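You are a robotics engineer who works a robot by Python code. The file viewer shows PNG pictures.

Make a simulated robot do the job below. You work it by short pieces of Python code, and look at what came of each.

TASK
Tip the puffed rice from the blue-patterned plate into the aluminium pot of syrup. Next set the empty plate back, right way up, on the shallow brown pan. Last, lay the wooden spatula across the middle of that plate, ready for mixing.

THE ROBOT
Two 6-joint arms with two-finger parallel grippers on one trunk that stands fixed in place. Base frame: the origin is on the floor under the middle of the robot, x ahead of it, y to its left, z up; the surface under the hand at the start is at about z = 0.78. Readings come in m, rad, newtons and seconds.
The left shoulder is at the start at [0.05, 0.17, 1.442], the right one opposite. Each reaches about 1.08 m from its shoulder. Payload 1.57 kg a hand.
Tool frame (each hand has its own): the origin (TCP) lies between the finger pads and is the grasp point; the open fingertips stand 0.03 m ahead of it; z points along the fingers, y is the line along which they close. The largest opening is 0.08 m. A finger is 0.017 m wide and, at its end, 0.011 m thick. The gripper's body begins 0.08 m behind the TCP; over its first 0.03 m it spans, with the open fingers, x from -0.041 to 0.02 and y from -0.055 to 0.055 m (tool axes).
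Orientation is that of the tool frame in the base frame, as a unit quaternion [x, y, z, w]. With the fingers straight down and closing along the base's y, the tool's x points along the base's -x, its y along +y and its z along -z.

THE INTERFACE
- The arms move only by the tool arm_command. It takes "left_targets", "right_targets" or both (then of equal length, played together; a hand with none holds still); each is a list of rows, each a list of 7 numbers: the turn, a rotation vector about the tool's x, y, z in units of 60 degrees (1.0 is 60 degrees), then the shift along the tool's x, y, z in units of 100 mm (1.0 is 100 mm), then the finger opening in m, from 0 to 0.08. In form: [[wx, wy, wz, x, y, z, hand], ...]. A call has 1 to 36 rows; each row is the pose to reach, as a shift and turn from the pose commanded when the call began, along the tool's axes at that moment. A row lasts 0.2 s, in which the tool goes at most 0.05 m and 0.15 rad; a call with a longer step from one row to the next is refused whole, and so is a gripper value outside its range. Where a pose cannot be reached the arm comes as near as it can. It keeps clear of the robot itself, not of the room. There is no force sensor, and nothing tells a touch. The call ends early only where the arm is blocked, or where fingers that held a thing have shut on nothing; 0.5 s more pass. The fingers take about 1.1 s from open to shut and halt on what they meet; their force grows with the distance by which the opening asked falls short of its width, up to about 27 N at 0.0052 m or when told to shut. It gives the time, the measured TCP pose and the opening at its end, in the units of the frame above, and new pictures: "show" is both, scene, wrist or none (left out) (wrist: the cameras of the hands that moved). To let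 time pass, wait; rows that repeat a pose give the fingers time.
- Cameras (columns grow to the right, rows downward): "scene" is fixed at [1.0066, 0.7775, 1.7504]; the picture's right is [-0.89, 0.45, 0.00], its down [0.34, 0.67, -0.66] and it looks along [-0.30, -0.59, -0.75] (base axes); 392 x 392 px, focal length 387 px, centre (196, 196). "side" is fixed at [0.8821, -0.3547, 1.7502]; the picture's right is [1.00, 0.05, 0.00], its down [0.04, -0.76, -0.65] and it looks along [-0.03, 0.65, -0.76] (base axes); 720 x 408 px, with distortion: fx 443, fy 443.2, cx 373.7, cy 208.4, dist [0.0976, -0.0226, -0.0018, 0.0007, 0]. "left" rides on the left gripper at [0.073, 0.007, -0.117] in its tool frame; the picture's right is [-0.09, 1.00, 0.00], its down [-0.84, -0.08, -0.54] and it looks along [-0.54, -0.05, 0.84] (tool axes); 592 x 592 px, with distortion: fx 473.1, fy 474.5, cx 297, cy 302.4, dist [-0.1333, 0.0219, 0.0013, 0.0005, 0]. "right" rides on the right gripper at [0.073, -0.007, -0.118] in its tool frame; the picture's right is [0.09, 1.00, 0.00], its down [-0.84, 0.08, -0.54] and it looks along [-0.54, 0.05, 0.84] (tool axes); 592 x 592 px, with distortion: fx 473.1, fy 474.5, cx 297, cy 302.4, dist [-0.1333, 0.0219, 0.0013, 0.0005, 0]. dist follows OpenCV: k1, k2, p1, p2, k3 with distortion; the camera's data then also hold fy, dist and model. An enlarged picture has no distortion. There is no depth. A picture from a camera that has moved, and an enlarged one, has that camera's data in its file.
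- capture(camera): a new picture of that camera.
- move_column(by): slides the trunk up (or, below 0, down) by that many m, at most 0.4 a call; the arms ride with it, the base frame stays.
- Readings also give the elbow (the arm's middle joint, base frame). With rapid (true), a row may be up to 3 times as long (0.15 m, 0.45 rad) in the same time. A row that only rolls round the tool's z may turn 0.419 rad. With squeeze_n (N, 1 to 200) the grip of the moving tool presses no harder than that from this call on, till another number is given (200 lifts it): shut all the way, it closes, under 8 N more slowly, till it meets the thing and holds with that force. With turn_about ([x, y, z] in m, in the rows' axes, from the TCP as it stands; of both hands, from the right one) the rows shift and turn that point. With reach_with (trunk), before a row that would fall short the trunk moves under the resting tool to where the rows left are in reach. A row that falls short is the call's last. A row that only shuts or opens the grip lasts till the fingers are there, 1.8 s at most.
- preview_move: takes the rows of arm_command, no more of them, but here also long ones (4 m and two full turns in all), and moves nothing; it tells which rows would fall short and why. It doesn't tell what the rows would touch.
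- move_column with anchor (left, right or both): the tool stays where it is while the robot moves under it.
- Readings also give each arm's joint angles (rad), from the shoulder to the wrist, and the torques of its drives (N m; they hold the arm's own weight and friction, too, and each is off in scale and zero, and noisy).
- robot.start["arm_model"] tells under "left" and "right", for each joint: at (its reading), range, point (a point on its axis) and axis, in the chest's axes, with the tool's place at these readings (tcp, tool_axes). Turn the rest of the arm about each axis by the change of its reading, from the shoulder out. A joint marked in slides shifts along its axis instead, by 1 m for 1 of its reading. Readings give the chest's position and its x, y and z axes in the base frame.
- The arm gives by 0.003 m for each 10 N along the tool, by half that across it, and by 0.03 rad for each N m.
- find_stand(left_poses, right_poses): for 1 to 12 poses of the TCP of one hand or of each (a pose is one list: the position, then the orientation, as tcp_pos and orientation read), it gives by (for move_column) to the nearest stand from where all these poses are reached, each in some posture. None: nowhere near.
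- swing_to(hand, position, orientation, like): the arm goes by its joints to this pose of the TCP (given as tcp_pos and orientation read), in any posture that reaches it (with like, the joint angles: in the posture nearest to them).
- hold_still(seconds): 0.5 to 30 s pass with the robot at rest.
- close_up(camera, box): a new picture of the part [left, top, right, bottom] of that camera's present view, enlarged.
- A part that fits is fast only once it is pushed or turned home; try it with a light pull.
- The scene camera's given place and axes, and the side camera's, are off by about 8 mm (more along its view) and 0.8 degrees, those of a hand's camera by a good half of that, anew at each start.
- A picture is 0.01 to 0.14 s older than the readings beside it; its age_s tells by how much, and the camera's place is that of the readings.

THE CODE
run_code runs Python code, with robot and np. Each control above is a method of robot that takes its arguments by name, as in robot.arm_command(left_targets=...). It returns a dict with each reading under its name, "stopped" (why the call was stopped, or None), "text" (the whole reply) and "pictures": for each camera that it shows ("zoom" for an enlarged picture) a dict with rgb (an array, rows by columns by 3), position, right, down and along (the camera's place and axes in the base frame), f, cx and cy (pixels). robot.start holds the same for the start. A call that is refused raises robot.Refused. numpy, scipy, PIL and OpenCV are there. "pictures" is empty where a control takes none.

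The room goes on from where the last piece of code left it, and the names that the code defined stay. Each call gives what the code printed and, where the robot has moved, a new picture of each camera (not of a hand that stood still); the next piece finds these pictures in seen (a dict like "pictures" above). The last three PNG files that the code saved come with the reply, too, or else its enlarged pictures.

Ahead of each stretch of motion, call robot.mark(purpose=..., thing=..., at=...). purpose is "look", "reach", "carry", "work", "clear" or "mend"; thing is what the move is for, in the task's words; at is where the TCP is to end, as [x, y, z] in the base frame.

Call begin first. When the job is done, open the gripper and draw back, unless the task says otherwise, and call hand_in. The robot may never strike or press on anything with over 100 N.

Request:
begin()

```text
The code runs in /workdir/runs/start0.
t: 0.0
left_tcp_pos: [0.5838, 0.548, 1.2204]
left_orientation: [0.001, 1.0, 0.001, 0.0]
left_width: 0.0799
left_joint angles: [0.614, 0.0, 0.126, 0.127, 0.0, -1.571, -0.614]
left_joint torques: [0.11, -0.01, 0.29, 0.11, -0.03, -0.02, -0.01]
left_elbow: [0.5034, 0.4889, 1.4419]
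right_tcp_pos: [0.8123, -0.0996, 1.2216]
right_orientation: [0.0, 1.0, 0.0, 0.0]
right_width: 0.0801
right_joint angles: [-0.091, 0.0, 0.157, 0.208, 0.0, -1.571, 0.091]
right_joint torques: [0.12, -0.06, 0.03, -0.26, 0.0, 0.0, 0.0]
right_elbow: [0.712, -0.1108, 1.4425]
trunk travel left (down, up): [-0.947, 0.023]
chest position: [0.0013, 0.0011, 1.4406]
chest axes: [[1.0, 0.0, -0.0007], [0.0, 1.0, -0.0006], [0.0007, 0.0006, 1.0]]
at 0 s; pictures: scene, right, left, side
```

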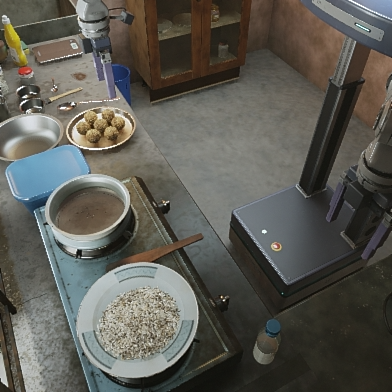

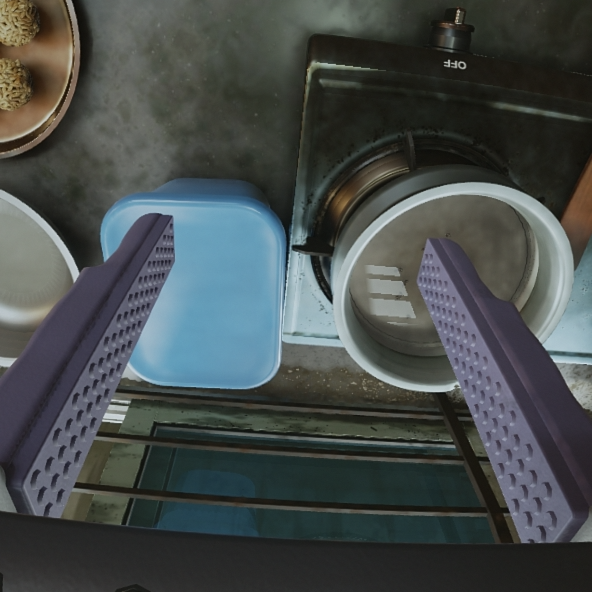

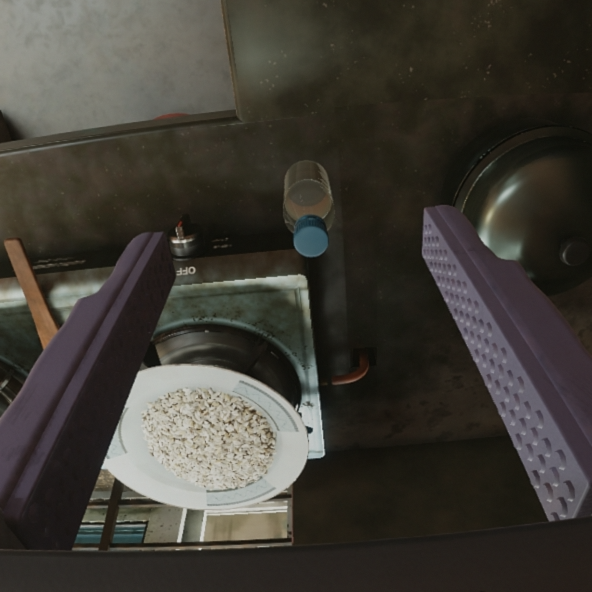

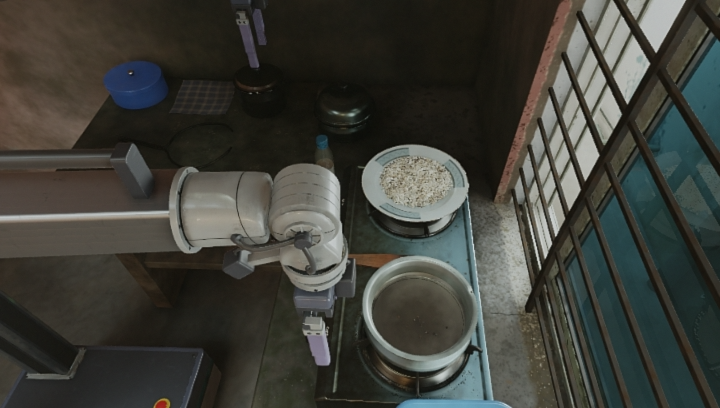

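```python
import json
from PIL import Image
print(robot.start.keys())
print(json.dumps(robot.start['arm_model'],indent=0,default=str).replace('\n',' '))
for k,p in robot.start['pictures'].items():
    print(k,{a:(b if a!='rgb' else b.shape) for a,b in p.items()})
def save(p,name):
    Image.fromarray(p['rgb']).save(name)
Z={}
Z['s1']=robot.close_up(camera='scene',box=[60,220,230,390])['pictures']['zoom']
Z['d1']=robot.close_up(camera='side',box=[345,125,485,265])['pictures']['zoom']
Z['l1']=robot.close_up(camera='left',box=[90,300,330,540])['pictures']['zoom']
for k,p in Z.items():
    print(k,{a:(b if a!='rgb' else b.shape) for a,b in p.items()})
```

```text
dict_keys(['stopped', 'text', 't', 'left_tcp_pos', 'left_orientation', 'left_width', 'left_joint angles', 'left_joint torques', 'left_elbow', 'right_tcp_pos', 'right_orientation', 'right_width', 'right_joint angles', 'right_joint torques', 'right_elbow', 'trunk travel left (down, up)', 'chest position', 'chest axes', 'pictures', 'arm_model'])
{ "left": { "at": [ 0.61453, 0.0, 0.12654, 0.12654, -0.00035, -1.57027, -0.61418 ], "range": [ [ -1.8675, 1.8675 ], [ 0.0, 0.0 ], [ 0.0, 0.24435 ], [ 0.0, 0.24435 ], [ -2.86234, 2.86234 ], [ -2.00713, 2.00713 ], [ -3.00197, 3.00197 ] ], "point": [ [ 0.0491, 0.1692, -0.1092 ], [ 0.049, 0.1691, 0.0008 ], [ 0.3812, 0.4035, 0.0012 ], [ 0.5009, 0.488, 0.0013 ], [ 0.5009, 0.488, 0.0013 ], [ 0.5826, 0.5457, 0.0014 ], [ 0.5827, 0.5458, -0.0636 ] ], "axis": [ [ -0.0007, -0.0006, 1.0 ], [ 0.0, 0.0, 0.0 ], [ 0.817, 0.5766, 0.0009 ], [ 0.817, 0.5766, 0.0009 ], [ -0.817, -0.5766, -0.0009 ], [ 0.5766, -0.817, -0.0005 ], [ -0.001, -0.0013, 1.0 ] ], "slides": [ false, false, true, true, false, false, false ], "tcp": [ 0.5828, 0.546, -0.2186 ], "tool_axes": [ [ -1.0, -0.0004, -0.001 ], [ -0.0003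, 1.0, 0.0013 ], [ 0.001, 0.0013, -1.0 ] ] }, "right": { "at": [ -0.09058, 0.0, 0.15673, 0.20822, 0.0, -1.5708, 0.09058 ], "range": [ [ -1.8675, 1.8675 ], [ 0.0, 0.0 ], [ 0.0, 0.24435 ], [ 0.0, 0.24435 ], [ -2.86234, 2.86234 ], [ -2.00713, 2.00713 ], [ -3.00197, 3.00197 ] ], "point": [ [ 0.0491, -0.1708, -0.1094 ], [ 0.049, -0.1709, 0.0006 ], [ 0.484, -0.1314, 0.0009 ], [ 0.7113, -0.1108, 0.0011 ], [ 0.7113, -0.1108, 0.0011 ], [ 0.8109, -0.1017, 0.0012 ], [ 0.8109, -0.1017, -0.0638 ] ], "axis": [ [ 0.0007, 0.0006, -1.0 ], [ 0.0, 0.0, 0.0 ], [ 0.9959, 0.0904, 0.0007 ], [ 0.9959, 0.0904, 0.0007 ], [ 0.9959, 0.0904, 0.0007 ], [ 0.0904, -0.9959, -0.0005 ], [ 0.0007, 0.0006, -1.0 ] ], "slides": [ false, false, true, true, false, false, false ], "tcp": [ 0.811, -0.1016, -0.2188 ], "tool_axes": [ [ -1.0, 0.0, -0.0007 ], [ 0.0, 1.0, 0.0006 ], [ 0.0007, 0.0006, -1.0 ] ] } }
scene {'position': array([1.0066, 0.7775, 1.7504]), 'right': array([-0.8906,  0.4547,  0.    ]), 'down': array([ 0.3396,  0.6652, -0.6649]), 'along': array([-0.3024, -0.5922, -0.7469]), 'f': 386.6, 'cx': 196.0, 'cy': 196.0, 'age_s': 0.078, 'rgb': (392, 392, 3)}
right {'position': array([ 0.7401, -0.1063,  1.3382]), 'right': array([-9.230e-02,  9.958e-01, -7.000e-04]), 'down': array([0.8378, 0.078 , 0.5404]), 'along': array([ 0.5381,  0.0493, -0.8414]), 'f': 473.1, 'cx': 297.0, 'cy': 302.4, 'fy': 474.5, 'dist': array([-0.1333,  0.0219,  0.0013,  0.0005,  0.    ]), 'model': 'radial', 'age_s': 0.1, 'rgb': (592, 592, 3)}
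left {'position': array([0.5114, 0.5532, 1.3384]), 'right': array([ 0.0919,  0.9958, -0.0014]), 'down': array([ 0.8375, -0.0765,  0.541 ]), 'along': array([ 0.5385, -0.0509, -0.8411]), 'f': 473.1, 'cx': 297.0, 'cy': 302.4, 'fy': 474.5, 'dist': array([-0.1333,  0.0219,  0.0013,  0.0005,  0.    ]), 'model': 'radial', 'age_s': 0.095, 'rgb': (592, 592, 3)}
side {'position': array([ 0.8821, -0.3547,  1.7502]), 'right': array([0.9988, 0.0486, 0.    ]), 'down': array([ 0.0371, -0.7622, -0.6462]), 'along': array([-0.0314,  0.6455, -0.7631]), 'f': 443.0, 'cx': 373.7, 'cy': 208.4, 'fy': 443.2, 'dist': array([ 0.0976, -0.0226, -0.0018,  0.0007,  0.    ]), 'model': 'radial', 'age_s': 0.105, 'rgb': (408, 720, 3)}
s1 {'position': array([1.0066, 0.7775, 1.7504]), 'right': array([-0.8906,  0.4547,  0.    ]), 'down': array([ 0.3396,  0.6652, -0.6649]), 'along': array([-0.3024, -0.5922, -0.7469]), 'f': 891.4, 'cx': 313.6, 'cy': -55.3, 'age_s': 0.078, 'rgb': (392, 392, 3)}
d1 {'position': array([ 0.8821, -0.3547,  1.7502]), 'right': array([0.9988, 0.0486, 0.    ]), 'down': array([ 0.0371, -0.7622, -0.6462]), 'along': array([-0.0314,  0.6455, -0.7631]), 'f': 1307.2, 'cx': 239.0, 'cy': 244.7, 'age_s': 0.105, 'rgb': (411, 720, 3)}
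l1 {'position': array([0.5114, 0.5532, 1.3384]), 'right': array([ 0.0919,  0.9958, -0.0014]), 'down': array([ 0.8375, -0.0765,  0.541 ]), 'along': array([ 0.5385, -0.0509, -0.8411]), 'f': 1100.8, 'cx': 512.7, 'cy': 6.0, 'age_s': 0.095, 'rgb': (592, 592, 3)}
at 0 s; pictures: 002_zoom.png, 003_zoom.png, 004_zoom.png
```

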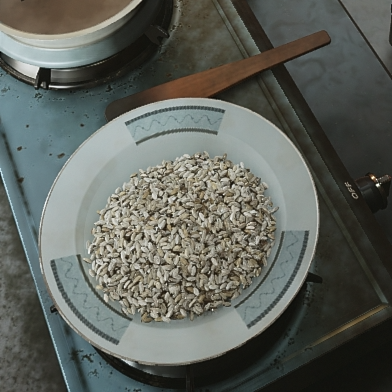

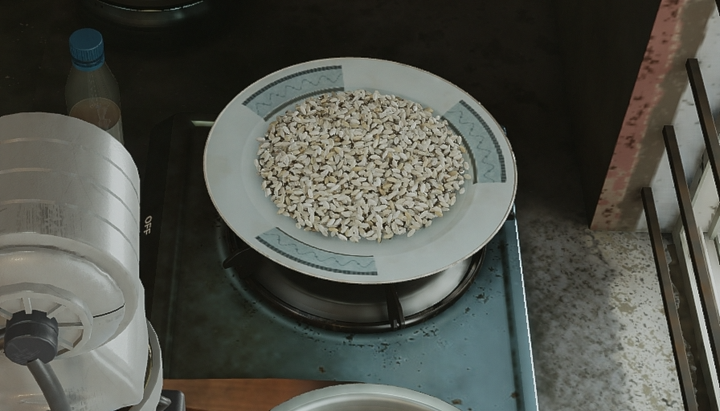

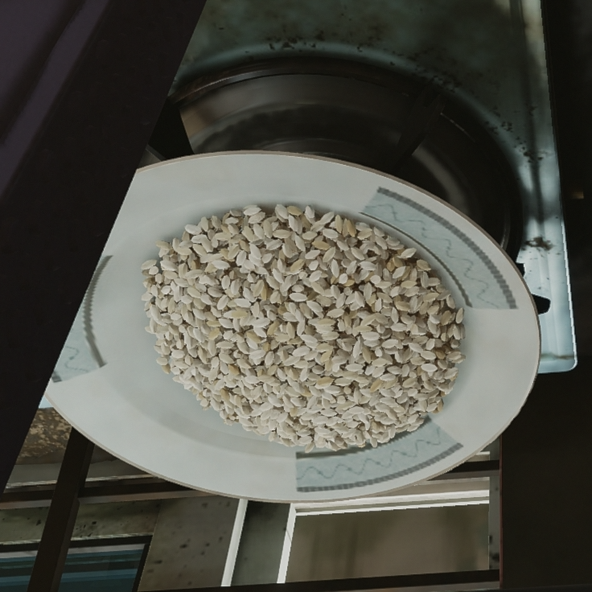

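```python
import cv2
from scipy.spatial.transform import Rotation as Rot
from scipy.optimize import least_squares
def ray(p,u,v):
    fx=p['f']; fy=p.get('fy',fx)
    if 'dist' in p and p['dist'] is not None:
        K=np.array([[fx,0,p['cx']],[0,fy,p['cy']],[0,0,1.]])
        x,y=cv2.undistortPoints(np.array([[[u,v]]],float),K,np.array(p['dist'],float))[0,0]
    else:
        x,y=(u-p['cx'])/fx,(v-p['cy'])/fy
    d=x*np.array(p['right'])+y*np.array(p['down'])+np.array(p['along'])
    return np.array(p['position']),d/np.linalg.norm(d)
def proj(p,X):
    X=np.atleast_2d(X)-np.array(p['position'])
    c=np.stack([X@p['right'],X@p['down'],X@p['along']],1)
    x,y=c[:,0]/c[:,2],c[:,1]/c[:,2]
    if 'dist' in p and p['dist'] is not None:
        k1,k2,p1,p2,k3=p['dist']; r2=x*x+y*y; s=1+k1*r2+k2*r2**2+k3*r2**3
        x,y=x*s+2*p1*x*y+p2*(r2+2*x*x), y*s+p1*(r2+2*y*y)+2*p2*x*y
    return np.stack([p['f']*x+p['cx'],p.get('fy',p['f'])*y+p['cy']],1)
def onz(p,u,v,z):
    o,d=ray(p,u,v); return o+d*(z-o[2])/d[2]
def tri(obs):
    A=np.zeros((3,3));b=np.zeros(3);R=[]
    for p,u,v in obs:
        o,d=ray(p,u,v);M=np.eye(3)-np.outer(d,d);A+=M;b+=M@o;R.append((o,M))
    X=np.linalg.solve(A,b)
    return X,[round(float(np.linalg.norm(M@(X-o))),4) for o,M in R]
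np.set_printoptions(precision=4,suppress=True)
# pattern corners
print(tri([(Z['s1'],225,110),(Z['d1'],255,236),(Z['l1'],112,256)]))
print(tri([(Z['s1'],124,122),(Z['d1'],378,275),(Z['l1'],53,380)]))
print(tri([(Z['s1'],309,231),(Z['d1'],241,103),(Z['l1'],379,187)]))
print(tri([(Z['s1'],248,328),(Z['d1'],342,65),(Z['l1'],517,309)]))
print(tri([(Z['s1'],118,345),(Z['d1'],461,99),(Z['l1'],463,446)]))
print(tri([(Z['s1'],50,260),(Z['d1'],506,182),(Z['l1'],297,491)]))
Z['s2']=robot.close_up(camera='scene',box=[30,160,150,280])['pictures']['zoom']
Z['d2']=robot.close_up(camera='side',box=[330,240,510,408])['pictures']['zoom']
Z['r2']=robot.close_up(camera='right',box=[290,110,590,410])['pictures']['zoom']
```

```text
(array([0.8685, 0.3217, 0.9666]), [0.0067, 0.0072, 0.0088])
(array([0.9603, 0.2783, 0.9664]), [0.0062, 0.0042, 0.006])
(array([0.8464, 0.4646, 0.9646]), [0.0057, 0.0049, 0.0049])
(array([0.933 , 0.5188, 0.9639]), [0.0044, 0.0044, 0.0044])
(array([1.0365, 0.4806, 0.9642]), [0.0044, 0.0041, 0.0045])
(array([1.067 , 0.3831, 0.9651]), [0.0047, 0.0038, 0.0048])
at 0 s; pictures: 005_zoom.png, 006_zoom.png, 007_zoom.png
```

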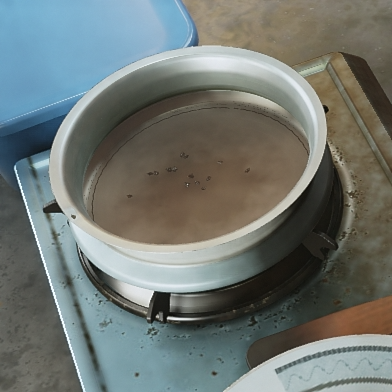

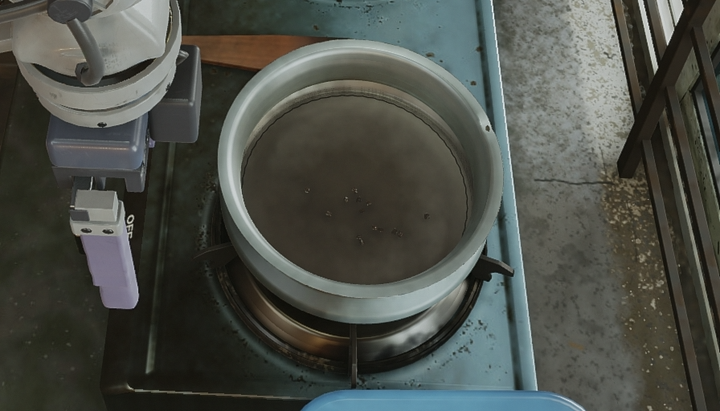

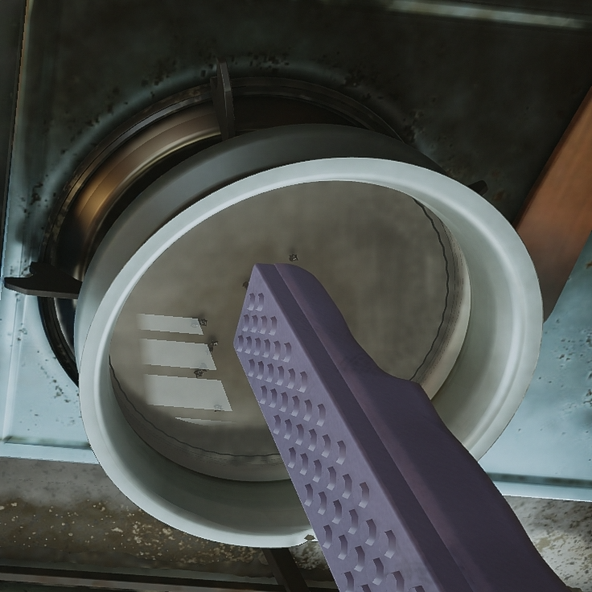

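```python
def circ(c,r,n=360):
    a=np.linspace(0,2*np.pi,n,endpoint=False)
    return np.stack([c[0]+r*np.cos(a),c[1]+r*np.sin(a),np.full(n,c[2])],1)
plate_pts={'s1':[(190,98),(319,215),(39,240),(170,365)],
 'd1':[(350,57),(204,162),(517,180),(370,284)],
 'l1':[(240,151),(541,340),(310,503),(47,397),(136,170)]}
pot_pts={'s2':[(205,45),(328,130),(49,168),(165,250)],
 'd2':[(350,39),(218,160),(503,170),(365,297)],
 'r2':[(340,157),(543,315),(79,385),(265,548)]}
def fitc(pts,x0):
    def res(x):
        r=[]
        for k,l in pts.items():
            for u,v in l:
                X=onz(Z[k],u,v,x[2]); r.append(np.hypot(X[0]-x[0],X[1]-x[1])-x[3])
        return r
    s=least_squares(res,x0); return s.x,np.array(s.fun)
print(fitc(plate_pts,[.95,.4,.97,.13]))
print(fitc(pot_pts,[.95,.05,1,.12]))
for k in plate_pts:
    P=np.array([onz(Z[k],u,v,0.967) for u,v in plate_pts[k]])
    print(k,least_squares(lambda x:np.hypot(P[:,0]-x[0],P[:,1]-x[1])-x[2],[.95,.4,.13]).x)
for k in pot_pts:
    P=np.array([onz(Z[k],u,v,1.0) for u,v in pot_pts[k]])
    print(k,least_squares(lambda x:np.hypot(P[:,0]-x[0],P[:,1]-x[1])-x[2],[.95,.05,.13]).x)
Z['s3']=robot.close_up(camera='scene',box=[100,200,210,310])['pictures']['zoom']
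Z['l3']=robot.close_up(camera='left',box=[0,220,170,390])['pictures']['zoom']
Z['d3']=robot.close_up(camera='side',box=[355,185,475,253])['pictures']['zoom']
```

```text
(array([0.9469, 0.4   , 0.9662, 0.1298]), array([-0.0044, -0.0062,  0.0038,  0.0022,  0.0036,  0.0007, -0.002 ,
       -0.0036,  0.003 , -0.0033, -0.0031,  0.0055,  0.0038]))
(array([0.9541, 0.0602, 0.9804, 0.1102]), array([-0.0033, -0.0036,  0.0033, -0.0005,  0.0022,  0.0036, -0.005 ,
       -0.0024,  0.0019, -0.0015,  0.0035,  0.0019]))
s1 [0.9527 0.4013 0.1283]
d1 [0.9456 0.4028 0.1295]
l1 [0.9431 0.3959 0.1299]
s2 [0.959  0.0783 0.1062]
d2 [0.9481 0.0517 0.107 ]
r2 [0.9428 0.0486 0.1054]
at 0 s; pictures: 008_zoom.png, 009_zoom.png, 010_zoom.png
```

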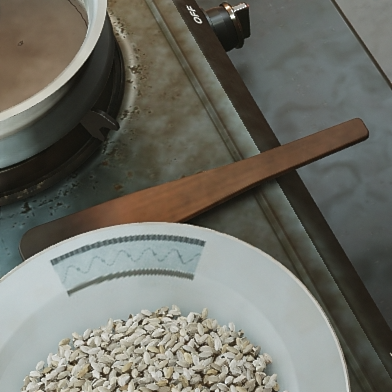

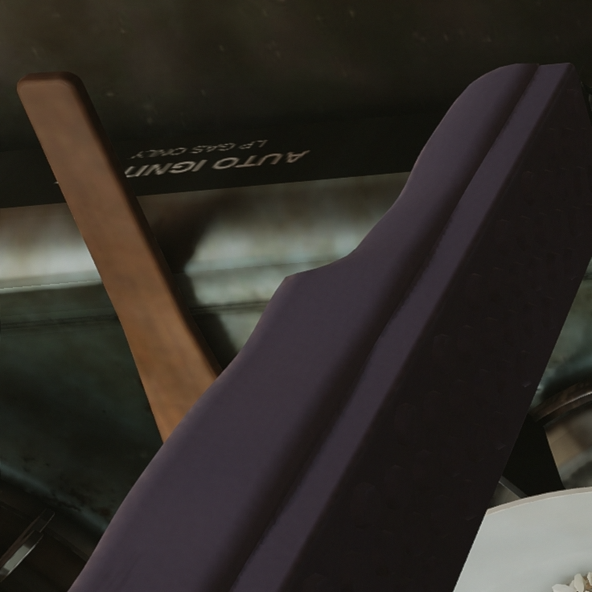

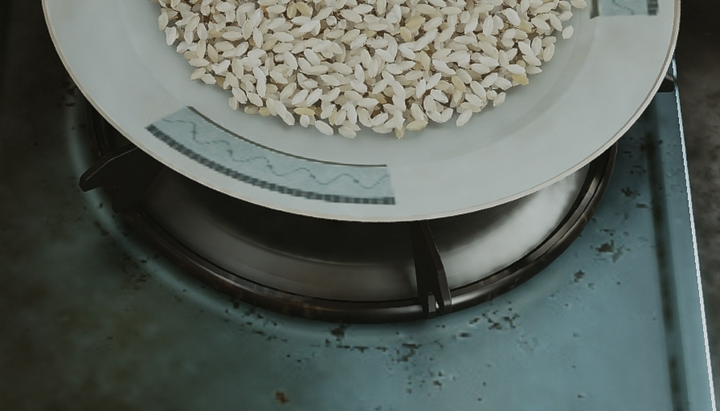

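```python
for rows in ([[0,0,0,0,0,0.3,0.08]],[[0,0,0,0,0,1.0,0.08]],[[0,0,0,0,0,3.0,0.08]],[[0,-1,0,0,0,0,0.08]]):
    try:
        r=robot.preview_move(left_targets=rows); print(rows,r['text'],'\n')
    except Exception as e: print('ERR',e)
def Rtool(yaw,pitch,flip=1):
    # fingers heading yaw, pitched down by pitch; closing axis in the vertical plane; flip=+1: tool y up
    z=np.array([np.cos(yaw)*np.cos(pitch),np.sin(yaw)*np.cos(pitch),-np.sin(pitch)])
    y=flip*np.array([np.cos(yaw)*np.sin(pitch),np.sin(yaw)*np.sin(pitch),np.cos(pitch)])
    return np.stack([np.cross(y,z),y,z],1)
for fl in (1,-1):
    q=Rot.from_matrix(Rtool(np.radians(14),np.radians(15),fl)).as_quat()
    print(robot.find_stand(left_poses=[[0.83,0.37,0.962,*q]])['text'])
S=robot.start['pictures']
for nm,u,v,z in [('edge1',128,100,.78),('edge2',160,165,.78),('edge3',277,316,.78)]:
    print(nm,onz(S['scene'],u,v,z))
for nm,u,v,z in [('corner',239,119,.78),('e',0,152,.78),('e',224,0,.78)]:
    print(nm,onz(S['left'],u,v,z))
print('bottle cap',tri([(S['scene'],273,326),(S['left'],311,241),(S['side'],322,140)]))
print('spat end',tri([(Z['s3'],364,126),(Z['l3'],45,80)]))
```

```text
[[0, 0, 0, 0, 0, 0.3, 0.08]] left hand would fall short: row 1 (row 1: the arm can't take that pose from this posture; short by 0.029 m and 0.0 rad; no clear posture reaches the last pose from here; with reach_with the robot looks for a place from which the rows are in reach) 

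[[0, 0, 0, 0, 0, 1.0, 0.08]] left hand would fall short: row 1 (row 1: the arm can't take that pose from this posture; short by 0.099 m and 0.0 rad; the last pose is in reach with the trunk moved by -0.1 m; with reach_with the robot looks for a place from which the rows are in reach) 

[[0, 0, 0, 0, 0, 3.0, 0.08]] left hand would fall short: row 1 (row 1: the arm can't take that pose from this posture; short by 0.299 m and 0.0 rad; the last pose is in reach with the trunk moved by -0.3 m; with reach_with the robot looks for a place from which the rows are in reach) 

[[0, -1, 0, 0, 0, 0, 0.08]] left hand would fall short: row 1 (row 1: the arm can't take that pose from this posture; short by 0.002 m and 0.908 rad; no clear posture reaches the last pose from here; with reach_with the robot looks for a place from which the rows are in reach) 

by: None
by: None
edge1 [ 0.6228 -0.6192  0.78  ]
edge2 [ 0.6614 -0.1849  0.78  ]
edge3 [0.6161 0.4818 0.78  ]
corner [0.6147 0.4761 0.78  ]
e [0.6149 0.1731 0.78  ]
e [0.4901 0.4779 0.78  ]
bottle cap (array([0.6998, 0.5496, 0.9514]), [0.0056, 0.0045, 0.0045])
spat end (array([0.6986, 0.2096, 0.8647]), [0.0047, 0.0047])
at 0 s; pictures: scene, side
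```

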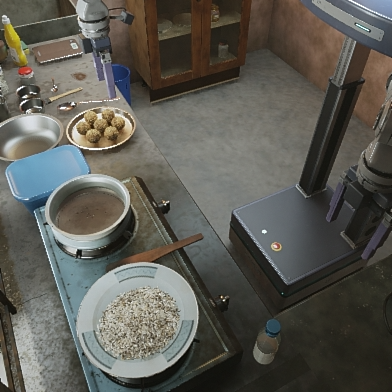

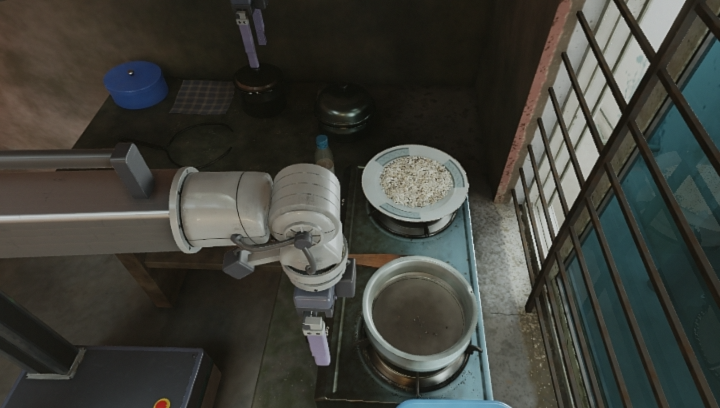

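```python
cor={'Bo1':[(309,231),(241,103),(379,187)],'Bi1':[(282,231),(268,122),(361,212)],
'Bo2':[(248,328),(342,65),(517,309)],'Bi2':[(235,307),(344,88),(468,308)],
'Co1':[(118,345),(461,99),(463,446)],'Ci1':[(131,320),(441,116),(427,418)],
'Co2':[(50,260),(506,182),(297,491)],'Ci2':[(78,255),(473,183),(297,453)]}
for k,l in cor.items():
    X,e=tri([(Z[c],*uv) for c,uv in zip(['s1','d1','l1'],l)])
    print(k,X,round(np.hypot(X[0]-.947,X[1]-.400),4),e)
AM=robot.start['arm_model']; L=0.22
def fk(hand,q):
    m=AM[hand]; T=np.eye(4)
    for i in range(7):
        a=np.array(m['axis'][i],float); 
        if np.linalg.norm(a)<.5: continue
        a/=np.linalg.norm(a); d=q[i]-m['at'][i]; M=np.eye(4)
        if m['slides'][i]: M[:3,3]=a*d
        else:
            R=Rot.from_rotvec(a*d).as_matrix(); p=np.array(m['point'][i]); M[:3,:3]=R; M[:3,3]=p-R@p
        T=T@M
    return T[:3,:3]@np.array(m['tcp'])+T[:3,3], T[:3,:3]@np.array(m['tool_axes']).T
def ik(hand,wxy,R,q0):
    def full(x): return np.array([x[0],0,x[1]/2,x[1]/2,x[2],x[3],x[4]])
    def res(x):
        p,Rr=fk(hand,full(x)); w=p-L*Rr[:,2]
        return np.r_[w[:2]+[.0013,.0011]-wxy, Rot.from_matrix(Rr.T@R).as_rotvec()]
    s=least_squares(res,[q0[0],q0[2]+q0[3],q0[4],q0[5],q0[6]]); return full(s.x),s.cost
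for fl in (1,-1):
    R=Rtool(np.radians(14),np.radians(15),fl); q=Rot.from_matrix(R).as_quat()
    p=np.array([0.62,0.312,1.4418-0.4])+L*R[:,2]
    print(p,robot.find_stand(left_poses=[[*p,*q]])['text'], ik('left',[.62,.312],R,robot.start['left_joint angles']))
Z['h1']=robot.close_up(camera='side',box=[200,150,380,380])['pictures']['zoom']
Z['h2']=robot.close_up(camera='scene',box=[50,0,160,110])['pictures']['zoom']
Z['h3']=robot.close_up(camera='side',box=[200,0,310,80])['pictures']['zoom']
```

```text
Bo1 [0.8464 0.4646 0.9646] 0.1196 [0.0057, 0.0049, 0.0049]
Bi1 [0.8687 0.451  0.9566] 0.0934 [0.0041, 0.004, 0.0047]
Bo2 [0.933  0.5188 0.9639] 0.1196 [0.0044, 0.0044, 0.0044]
Bi2 [0.9352 0.4948 0.9587] 0.0955 [0.0046, 0.0044, 0.0047]
Co1 [1.0365 0.4806 0.9642] 0.1205 [0.0044, 0.0041, 0.0045]
Ci1 [1.0193 0.4635 0.9586] 0.0962 [0.0053, 0.0047, 0.0054]
Co2 [1.067  0.3831 0.9651] 0.1212 [0.0047, 0.0038, 0.0048]
Ci2 [1.0424 0.3869 0.9584] 0.0963 [0.0058, 0.0046, 0.0048]
[0.8262 0.3634 0.9849] by: -0.4 (array([ 0.2438,  0.    ,  0.0935,  0.0935, -0.0015, -0.2627, -1.5687]), np.float64(2.0992446982560228e-30))
[0.8262 0.3634 0.9849] by: -0.4 (array([ 0.244 ,  0.    ,  0.0935,  0.0935, -0.0008, -0.2627,  1.5722]), np.float64(6.69442880906419e-24))
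at 0 s; pictures: scene, side, 020_zoom.png, 021_zoom.png, 022_zoom.png
```

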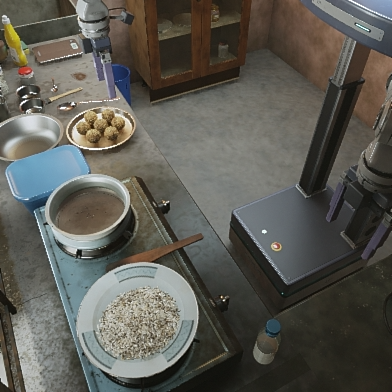

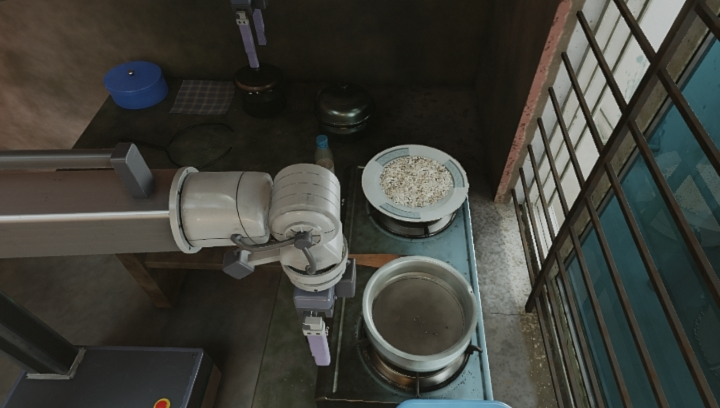

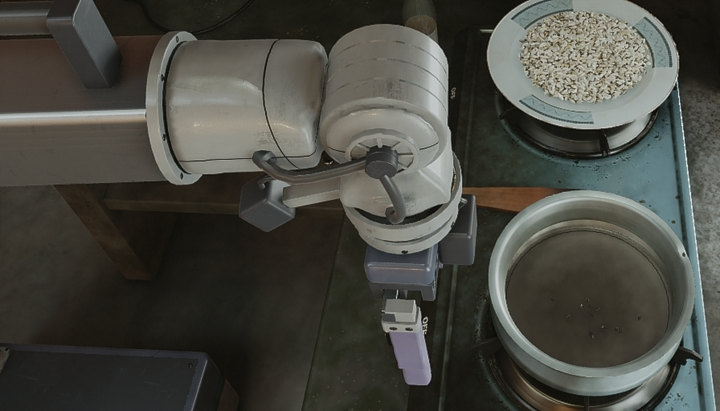

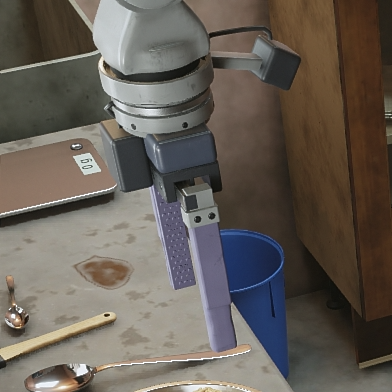

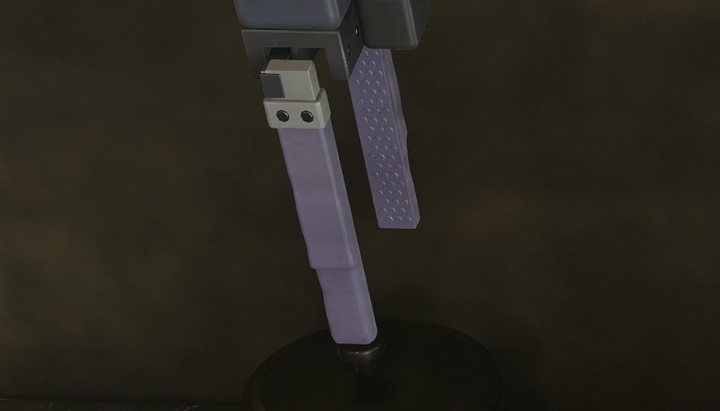

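```python
d2r=np.radians
R0=np.array([[0,0,1],[0,1,0],[-1,0,0.]])
def Rh(h,p,r): return Rot.from_euler('z',h).as_matrix()@Rot.from_euler('y',p).as_matrix()@R0@Rot.from_euler('z',r).as_matrix()
SH={'left':np.array([.05,.17]),'right':np.array([.05,-.17])}
def wpol(hand,yaw,rad): return SH[hand]+rad*np.array([np.cos(yaw),np.sin(yaw)])
last=robot.start
CMD={h:dict(w=np.array(last[h+'_tcp_pos'][:2]),R=Rh(0,np.pi/2,0),g=0.08) for h in SH}
def rows_of(hand,path):
    c=CMD[hand]; p0=np.r_[c['w'],0]+L*c['R'][:,2]; rows=[]; pp,Rp=p0,c['R']; ms=mr=0
    for w,R,g in path:
        p=np.r_[w,0]+L*R[:,2]
        rows.append([*(Rot.from_matrix(c['R'].T@R).as_rotvec()/(np.pi/3)),*(c['R'].T@(p-p0)*10),g])
        ms=max(ms,np.linalg.norm(p-pp)); mr=max(mr,Rot.from_matrix(Rp.T@R).magnitude()); pp,Rp=p,R
    print(hand,len(rows),'rows; max step',round(ms,4),round(mr,3))
    return [[float(x) for x in r] for r in rows]
def go(left=None,right=None,preview=False,**kw):
    global last
    a={}
    if left: a['left_targets']=rows_of('left',left)
    if right: a['right_targets']=rows_of('right',right)
    if preview:
        t=robot.preview_move(**a)['text']; print(t); return t
    last=robot.arm_command(**a,**kw); print(last['text'])
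    for h,p in (('left',left),('right',right)):
        if p: CMD[h]=dict(w=np.array(p[-1][0]),R=p[-1][1],g=p[-1][2])
    if last['stopped']: raise RuntimeError(last['stopped'])
    return last
def col(by):
    global last
    last=robot.move_column(by=float(by)); print(last['text']); return last
def ease(n,k=0.25):
    t=(np.arange(n)+.5)/n; v=np.minimum(1,np.minimum(t,1-t)/k); v=np.sin(v*np.pi/2)
    return np.cumsum(v)/v.sum()
def lerp(a,b,s): return np.array(a)*(1-s)+np.array(b)*s
YAW=np.arctan2(.399-.17,.946-.05)
N=20
PL=[];PR=[]
wl=CMD['left']['w']-SH['left']; y0=np.arctan2(wl[1],wl[0]); r0=np.linalg.norm(wl)
for s in ease(N):
    y,r,p,ro,g=lerp([y0,r0,np.pi/2,y0,.08],[YAW,.49,d2r(14),np.pi/2,.04],s)
    PL.append((wpol('left',y,r),Rh(y,p,ro),g))
    PR.append((lerp(CMD['right']['w'],wpol('right',d2r(-8),.42),s),Rh(d2r(40)*s,lerp(np.pi/2,d2r(17),s),0),.08))
t=go(PL,PR,preview=True)
q=robot.start['right_joint angles']
for w,R,g in PR[1::3]:
    q,c=ik('right',w,R,q); print(q)
```

```text
left 20 rows; max step 0.0223 0.114
right 20 rows; max step 0.0239 0.089
every row is in reach
[-0.0871  0.      0.176   0.176  -0.0034 -1.5242  0.0612]
[-0.0649  0.      0.1479  0.1479  0.0175 -1.3238 -0.0735]
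[-0.0341  0.      0.1157  0.1157  0.1179 -1.1036 -0.258 ]
[ 0.0036  0.      0.0838  0.0838  0.3218 -0.9218 -0.5045]
[ 0.0508  0.      0.0524  0.0524  0.6436 -0.8186 -0.8321]
[ 0.1084  0.      0.023   0.023   1.0158 -0.8317 -1.1752]
[ 0.1401  0.      0.0098  0.0098  1.1795 -0.8772 -1.3129]
at 0 s; pictures: scene, side
```

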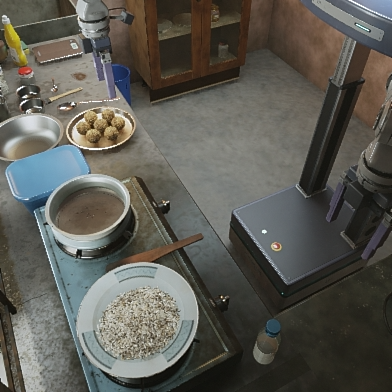

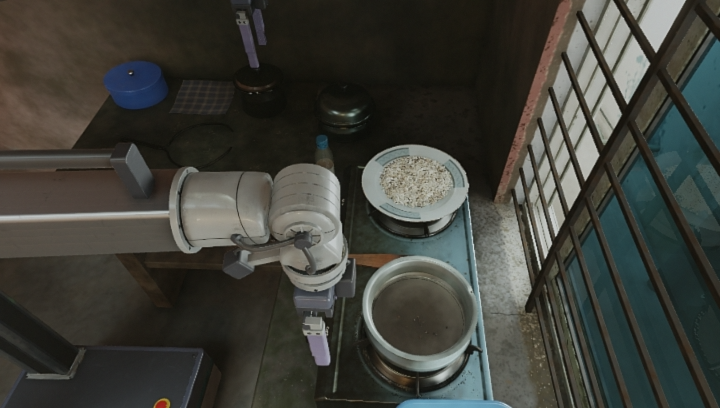

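```python
robot.mark(purpose='reach',thing='blue-patterned plate',at=[0.825,0.368,0.964])
r=go(PL,PR,show='wrist'); PA=r['pictures']
```

```text
left 20 rows; max step 0.0223 0.114
right 20 rows; max step 0.0239 0.089
t: 5.4
left_tcp_pos: [0.7304, 0.3443, 1.3886]
left_orientation: [0.483, 0.624, 0.485, 0.378]
left_width: 0.0392
left_joint angles: [0.25, 0.0, 0.044, 0.044, -0.007, -0.246, -1.564]
left_joint torques: [-0.06, 0.03, -0.17, 0.28, -0.04, 1.02, 0.0]
left_elbow: [0.4248, 0.2641, 1.4427]
right_tcp_pos: [0.6287, -0.0948, 1.3772]
right_orientation: [-0.275, 0.755, 0.204, 0.56]
right_width: 0.0801
right_joint angles: [0.143, 0.0, 0.002, 0.017, 1.183, -0.88, -1.316]
right_joint torques: [0.08, -0.05, 0.04, -0.53, 0.82, 0.18, 0.0]
right_elbow: [0.3674, -0.2164, 1.4454]
left joints allow a turn about the tool's z of: [1.396, -4.538]
right joints allow a turn about the tool's z of: [4.189, -1.571]
trunk travel left (down, up): [-0.947, 0.023]
chest position: [0.0004, -0.0007, 1.4418]
chest axes: [[1.0, 0.0, -0.0002], [0.0, 1.0, -0.0001], [0.0002, 0.0001, 1.0]]
at 5 s; pictures: scene, right, left, side
```

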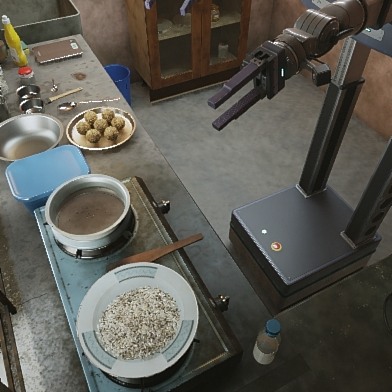

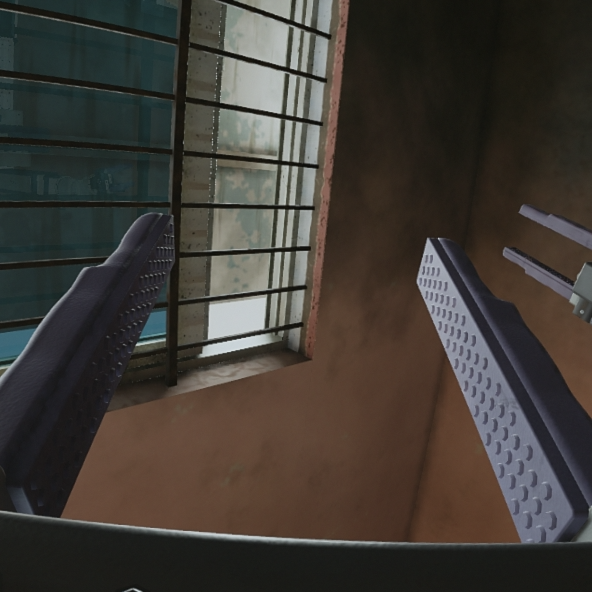

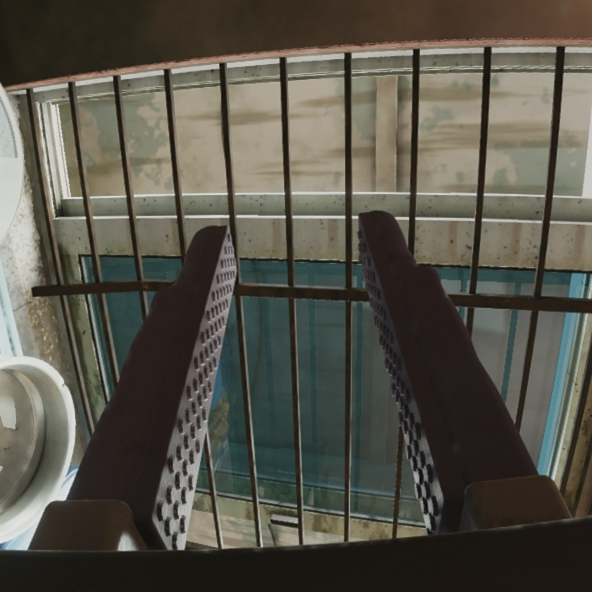

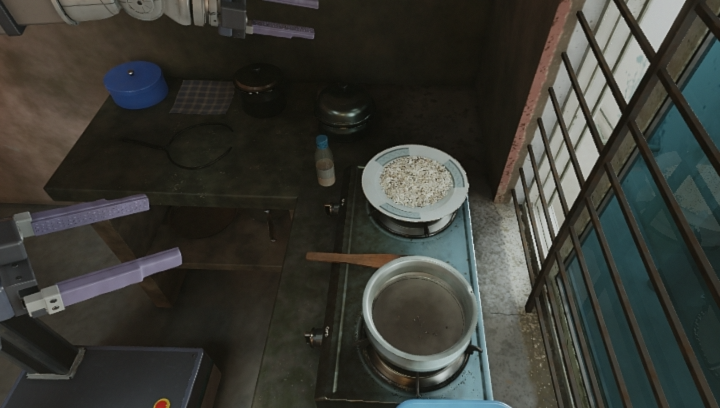

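```python
Z['d4']=robot.close_up(camera='side',box=[295,215,435,295])['pictures']['zoom']
col(-0.4)
Z['l4']=robot.capture(camera='left')['pictures']['left']
Z['r4']=robot.capture(camera='right')['pictures']['right']
```

```text
t: 10.4
left_tcp_pos: [0.7294, 0.3422, 0.9876]
left_orientation: [0.483, 0.624, 0.485, 0.378]
left_width: 0.0392
left_joint angles: [0.248, 0.0, 0.044, 0.044, -0.01, -0.244, -1.559]
left_joint torques: [0.33, 0.02, 0.38, 0.4, 0.06, 0.89, -0.06]
left_elbow: [0.4291, 0.2638, 1.0419]
right_tcp_pos: [0.6273, -0.0962, 0.9778]
right_orientation: [-0.275, 0.755, 0.204, 0.559]
right_width: 0.0801
right_joint angles: [0.145, 0.0, 0.002, 0.017, 1.182, -0.88, -1.314]
right_joint torques: [0.42, -0.04, -0.13, -0.39, 0.71, 0.15, 0.05]
right_elbow: [0.366, -0.2178, 1.0419]
trunk travel left (down, up): [-0.547, 0.423]
chest position: [0.0004, -0.0002, 1.0415]
chest axes: [[1.0, 0.0, -0.0002], [0.0, 1.0, -0.0001], [0.0002, 0.0001, 1.0]]
at 10 s; pictures: scene, right, left, side, 028_zoom.png
```

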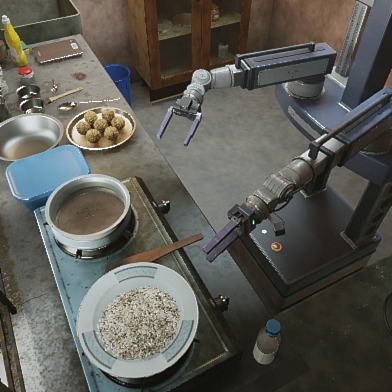

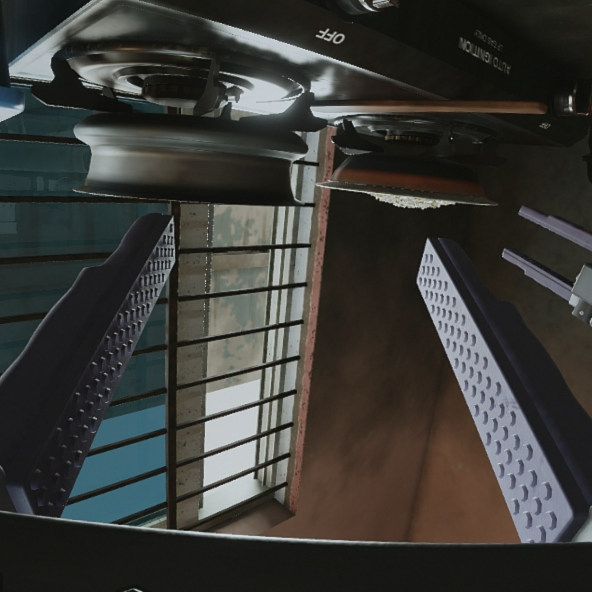

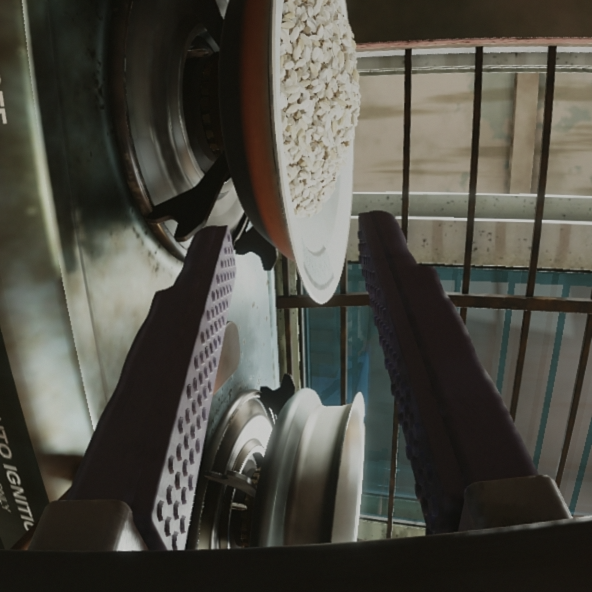

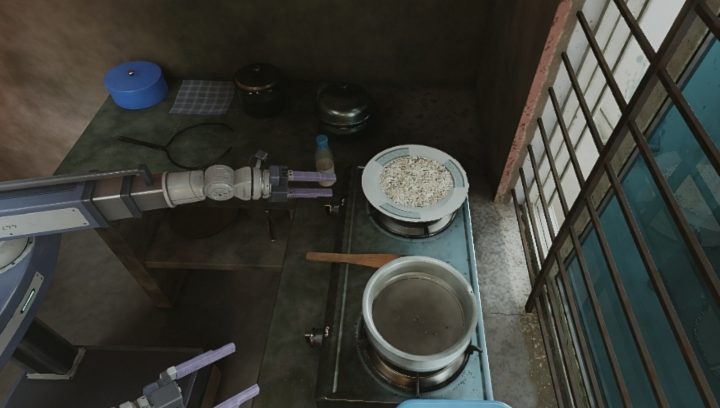

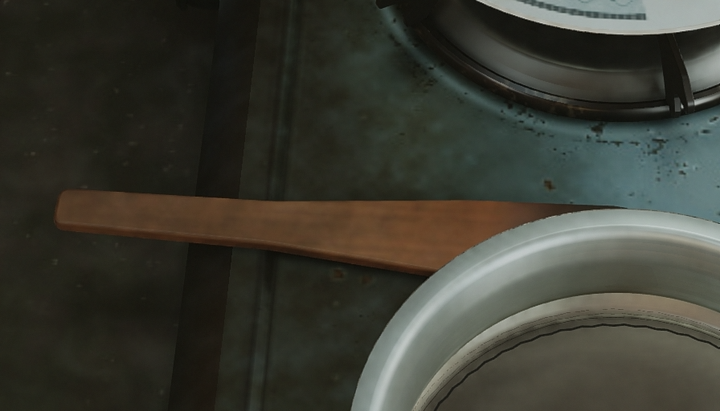

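```python
Z['r5']=robot.close_up(camera='right',box=[305,80,510,285])['pictures']['zoom']
Z['r6']=robot.close_up(camera='right',box=[430,145,520,235])['pictures']['zoom']
Z['l5']=robot.close_up(camera='left',box=[200,130,390,320])['pictures']['zoom']
def show(p,name,gamma=0.6,pts=None,scale=1):
    im=(255*(p['rgb']/255.)**gamma).astype(np.uint8)
    if scale!=1: im=cv2.resize(im,None,fx=scale,fy=scale,interpolation=cv2.INTER_CUBIC)
    im=np.ascontiguousarray(im)
    for P,c in (pts or []):
        P=np.atleast_2d(P); ok=(P-p['position'])@p['along']>0.02
        for u,v in proj(p,P[ok]):
            if abs(u)<5000 and abs(v)<5000: cv2.circle(im,(int(round((u+.5)*scale-.5)),int(round((v+.5)*scale-.5))),1,c,-1)
    Image.fromarray(im).save(name)
C=circ([.947,.400,.9665],.13,120)
for k in ('r5','r6','l5'): show(Z[k],k+'.png',pts=[(C,(0,255,0))])
```

```text
at 10 s; pictures: r5.png, r6.png, l5.png
```

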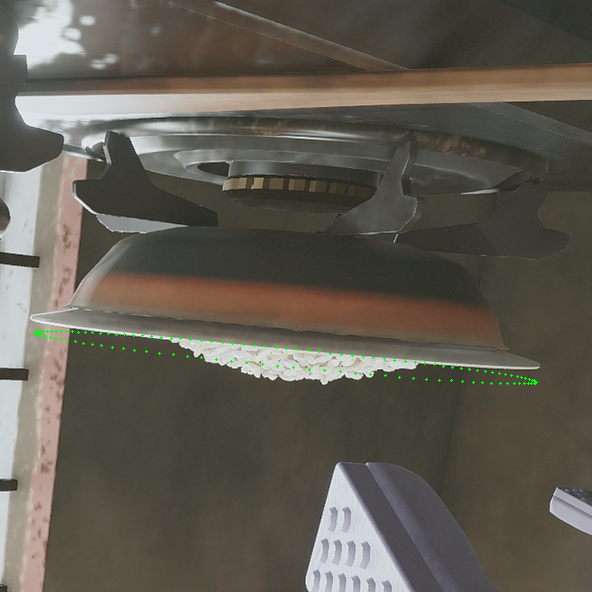

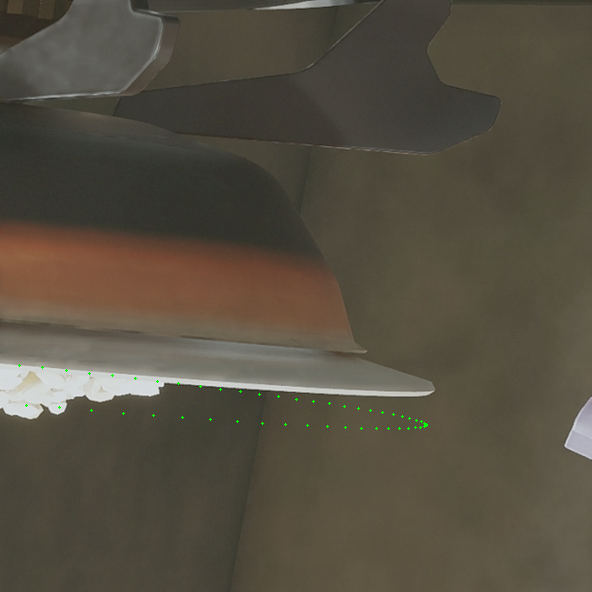

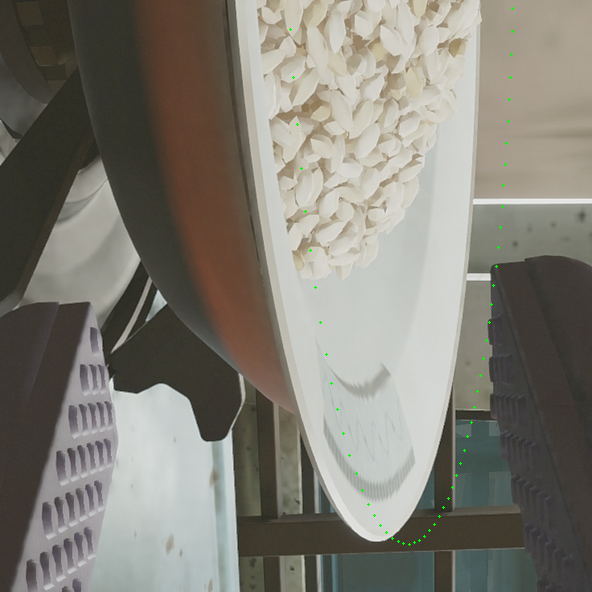

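```python
ST1=last
Z['r7']=robot.close_up(camera='right',box=[60,40,330,260])['pictures']['zoom']
Z['r8']=robot.close_up(camera='right',box=[470,180,570,280])['pictures']['zoom']
Z['l6']=robot.close_up(camera='left',box=[210,365,390,545])['pictures']['zoom']
def toolpts(st,hand,P):
    return np.array(st[hand+'_tcp_pos'])+np.array(P)@Rot.from_quat(st[hand+'_orientation']).as_matrix().T
w=ST1['left_width']/2
tips=toolpts(ST1,'left',[[sx*.0085,sy*w,.03] for sx in (1,-1) for sy in (1,-1)])
CP=circ([.952,.058,.98],.11,120)
show(Z['r7'],'a.png',pts=[(CP,(0,255,0))])
show(Z['r8'],'b.png',pts=[(tips,(0,255,0))])
show(Z['l6'],'c.png',pts=[(CP,(0,255,0))])
print(proj(Z['l5'],tips)); print(proj(Z['r8'],tips))
for k in ('r5','r6','l5'): print(k,{a:b for a,b in Z[k].items() if a!='rgb'})
```

```text
[[446.2217 284.9817]
 [ 93.1129 315.7453]
 [451.9337 421.3642]
 [117.9353 448.8784]]
[[229.4984 381.8147]
 [306.8411 208.6821]
 [175.6393 381.3364]
 [252.2169 205.5387]]
r5 {'position': array([ 0.5288, -0.1861,  0.941 ]), 'right': array([-0.6597,  0.7464, -0.0872]), 'down': array([-0.259 , -0.1168,  0.9588]), 'along': array([0.7056, 0.6551, 0.2703]), 'f': 1280.7, 'cx': -21.3, 'cy': 639.0, 'age_s': 0.075}
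r6 {'position': array([ 0.5288, -0.1861,  0.941 ]), 'right': array([-0.6597,  0.7464, -0.0872]), 'down': array([-0.259 , -0.1168,  0.9588]), 'along': array([0.7056, 0.6551, 0.2703]), 'f': 2830.2, 'cx': -806.4, 'cy': 992.8, 'age_s': 0.075}
l5 {'position': array([0.6033, 0.3843, 1.0254]), 'right': array([ 0.2574, -0.0268,  0.9659]), 'down': array([-0.32  , -0.9456,  0.0591]), 'along': array([ 0.9118, -0.3243, -0.252 ]), 'f': 1438.2, 'cx': 302.4, 'cy': 537.3, 'age_s': 0.07}
at 10 s; pictures: a.png, b.png, c.png
```

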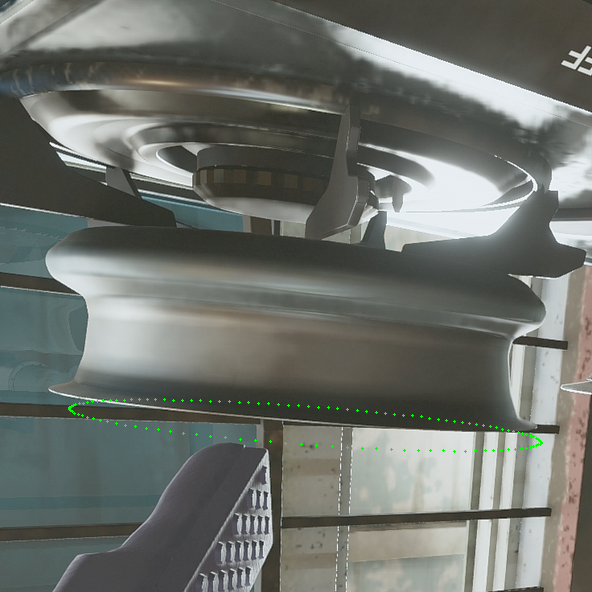

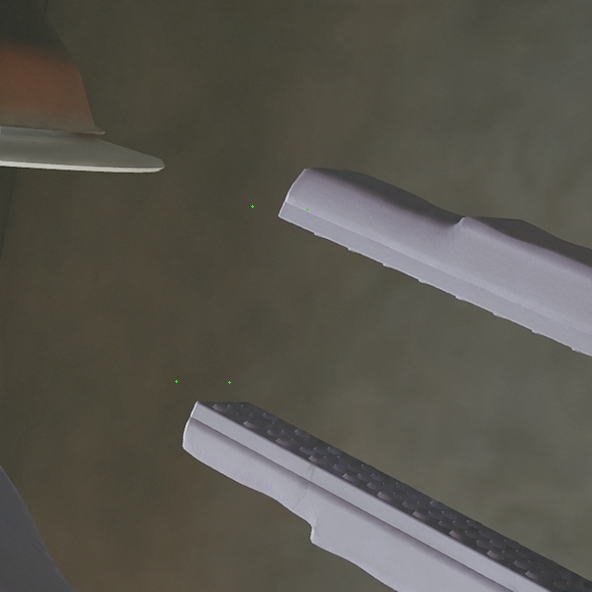

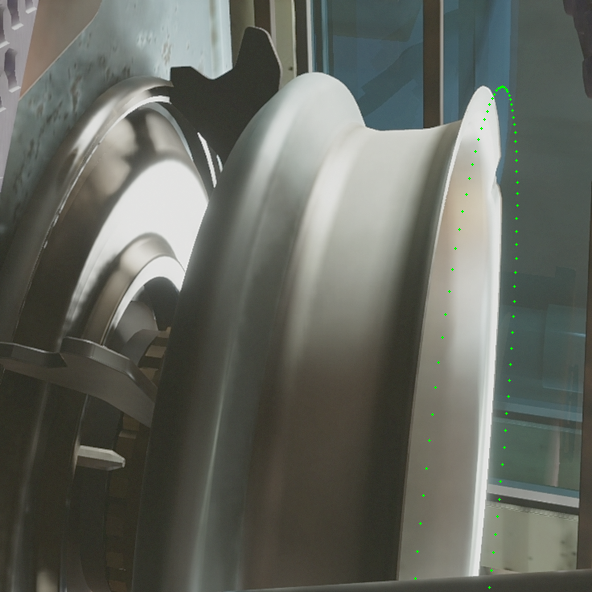

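```python
Z['s9']=robot.close_up(camera='scene',box=[180,215,250,285])['pictures']['zoom']
Z['d9']=robot.close_up(camera='side',box=[270,150,390,218])['pictures']['zoom']
Z['r9']=robot.close_up(camera='right',box=[140,90,460,410])['pictures']['zoom']
show(Z['s9'],'a.png',pts=[(tips,(0,255,0))],scale=2)
show(Z['d9'],'b.png',pts=[(tips,(0,255,0))])
show(Z['r9'],'c.png')
print(proj(Z['s9'],tips)*2, proj(Z['d9'],tips))
```

```text
[[322.2379 459.9101]
 [350.7011 532.6757]
 [266.2905 407.15  ]
 [296.4707 481.1158]] [[397.2438 189.8401]
 [379.6215 259.5181]
 [403.7605 221.0748]
 [385.7865 290.6466]]
at 10 s; pictures: a.png, b.png, c.png
```

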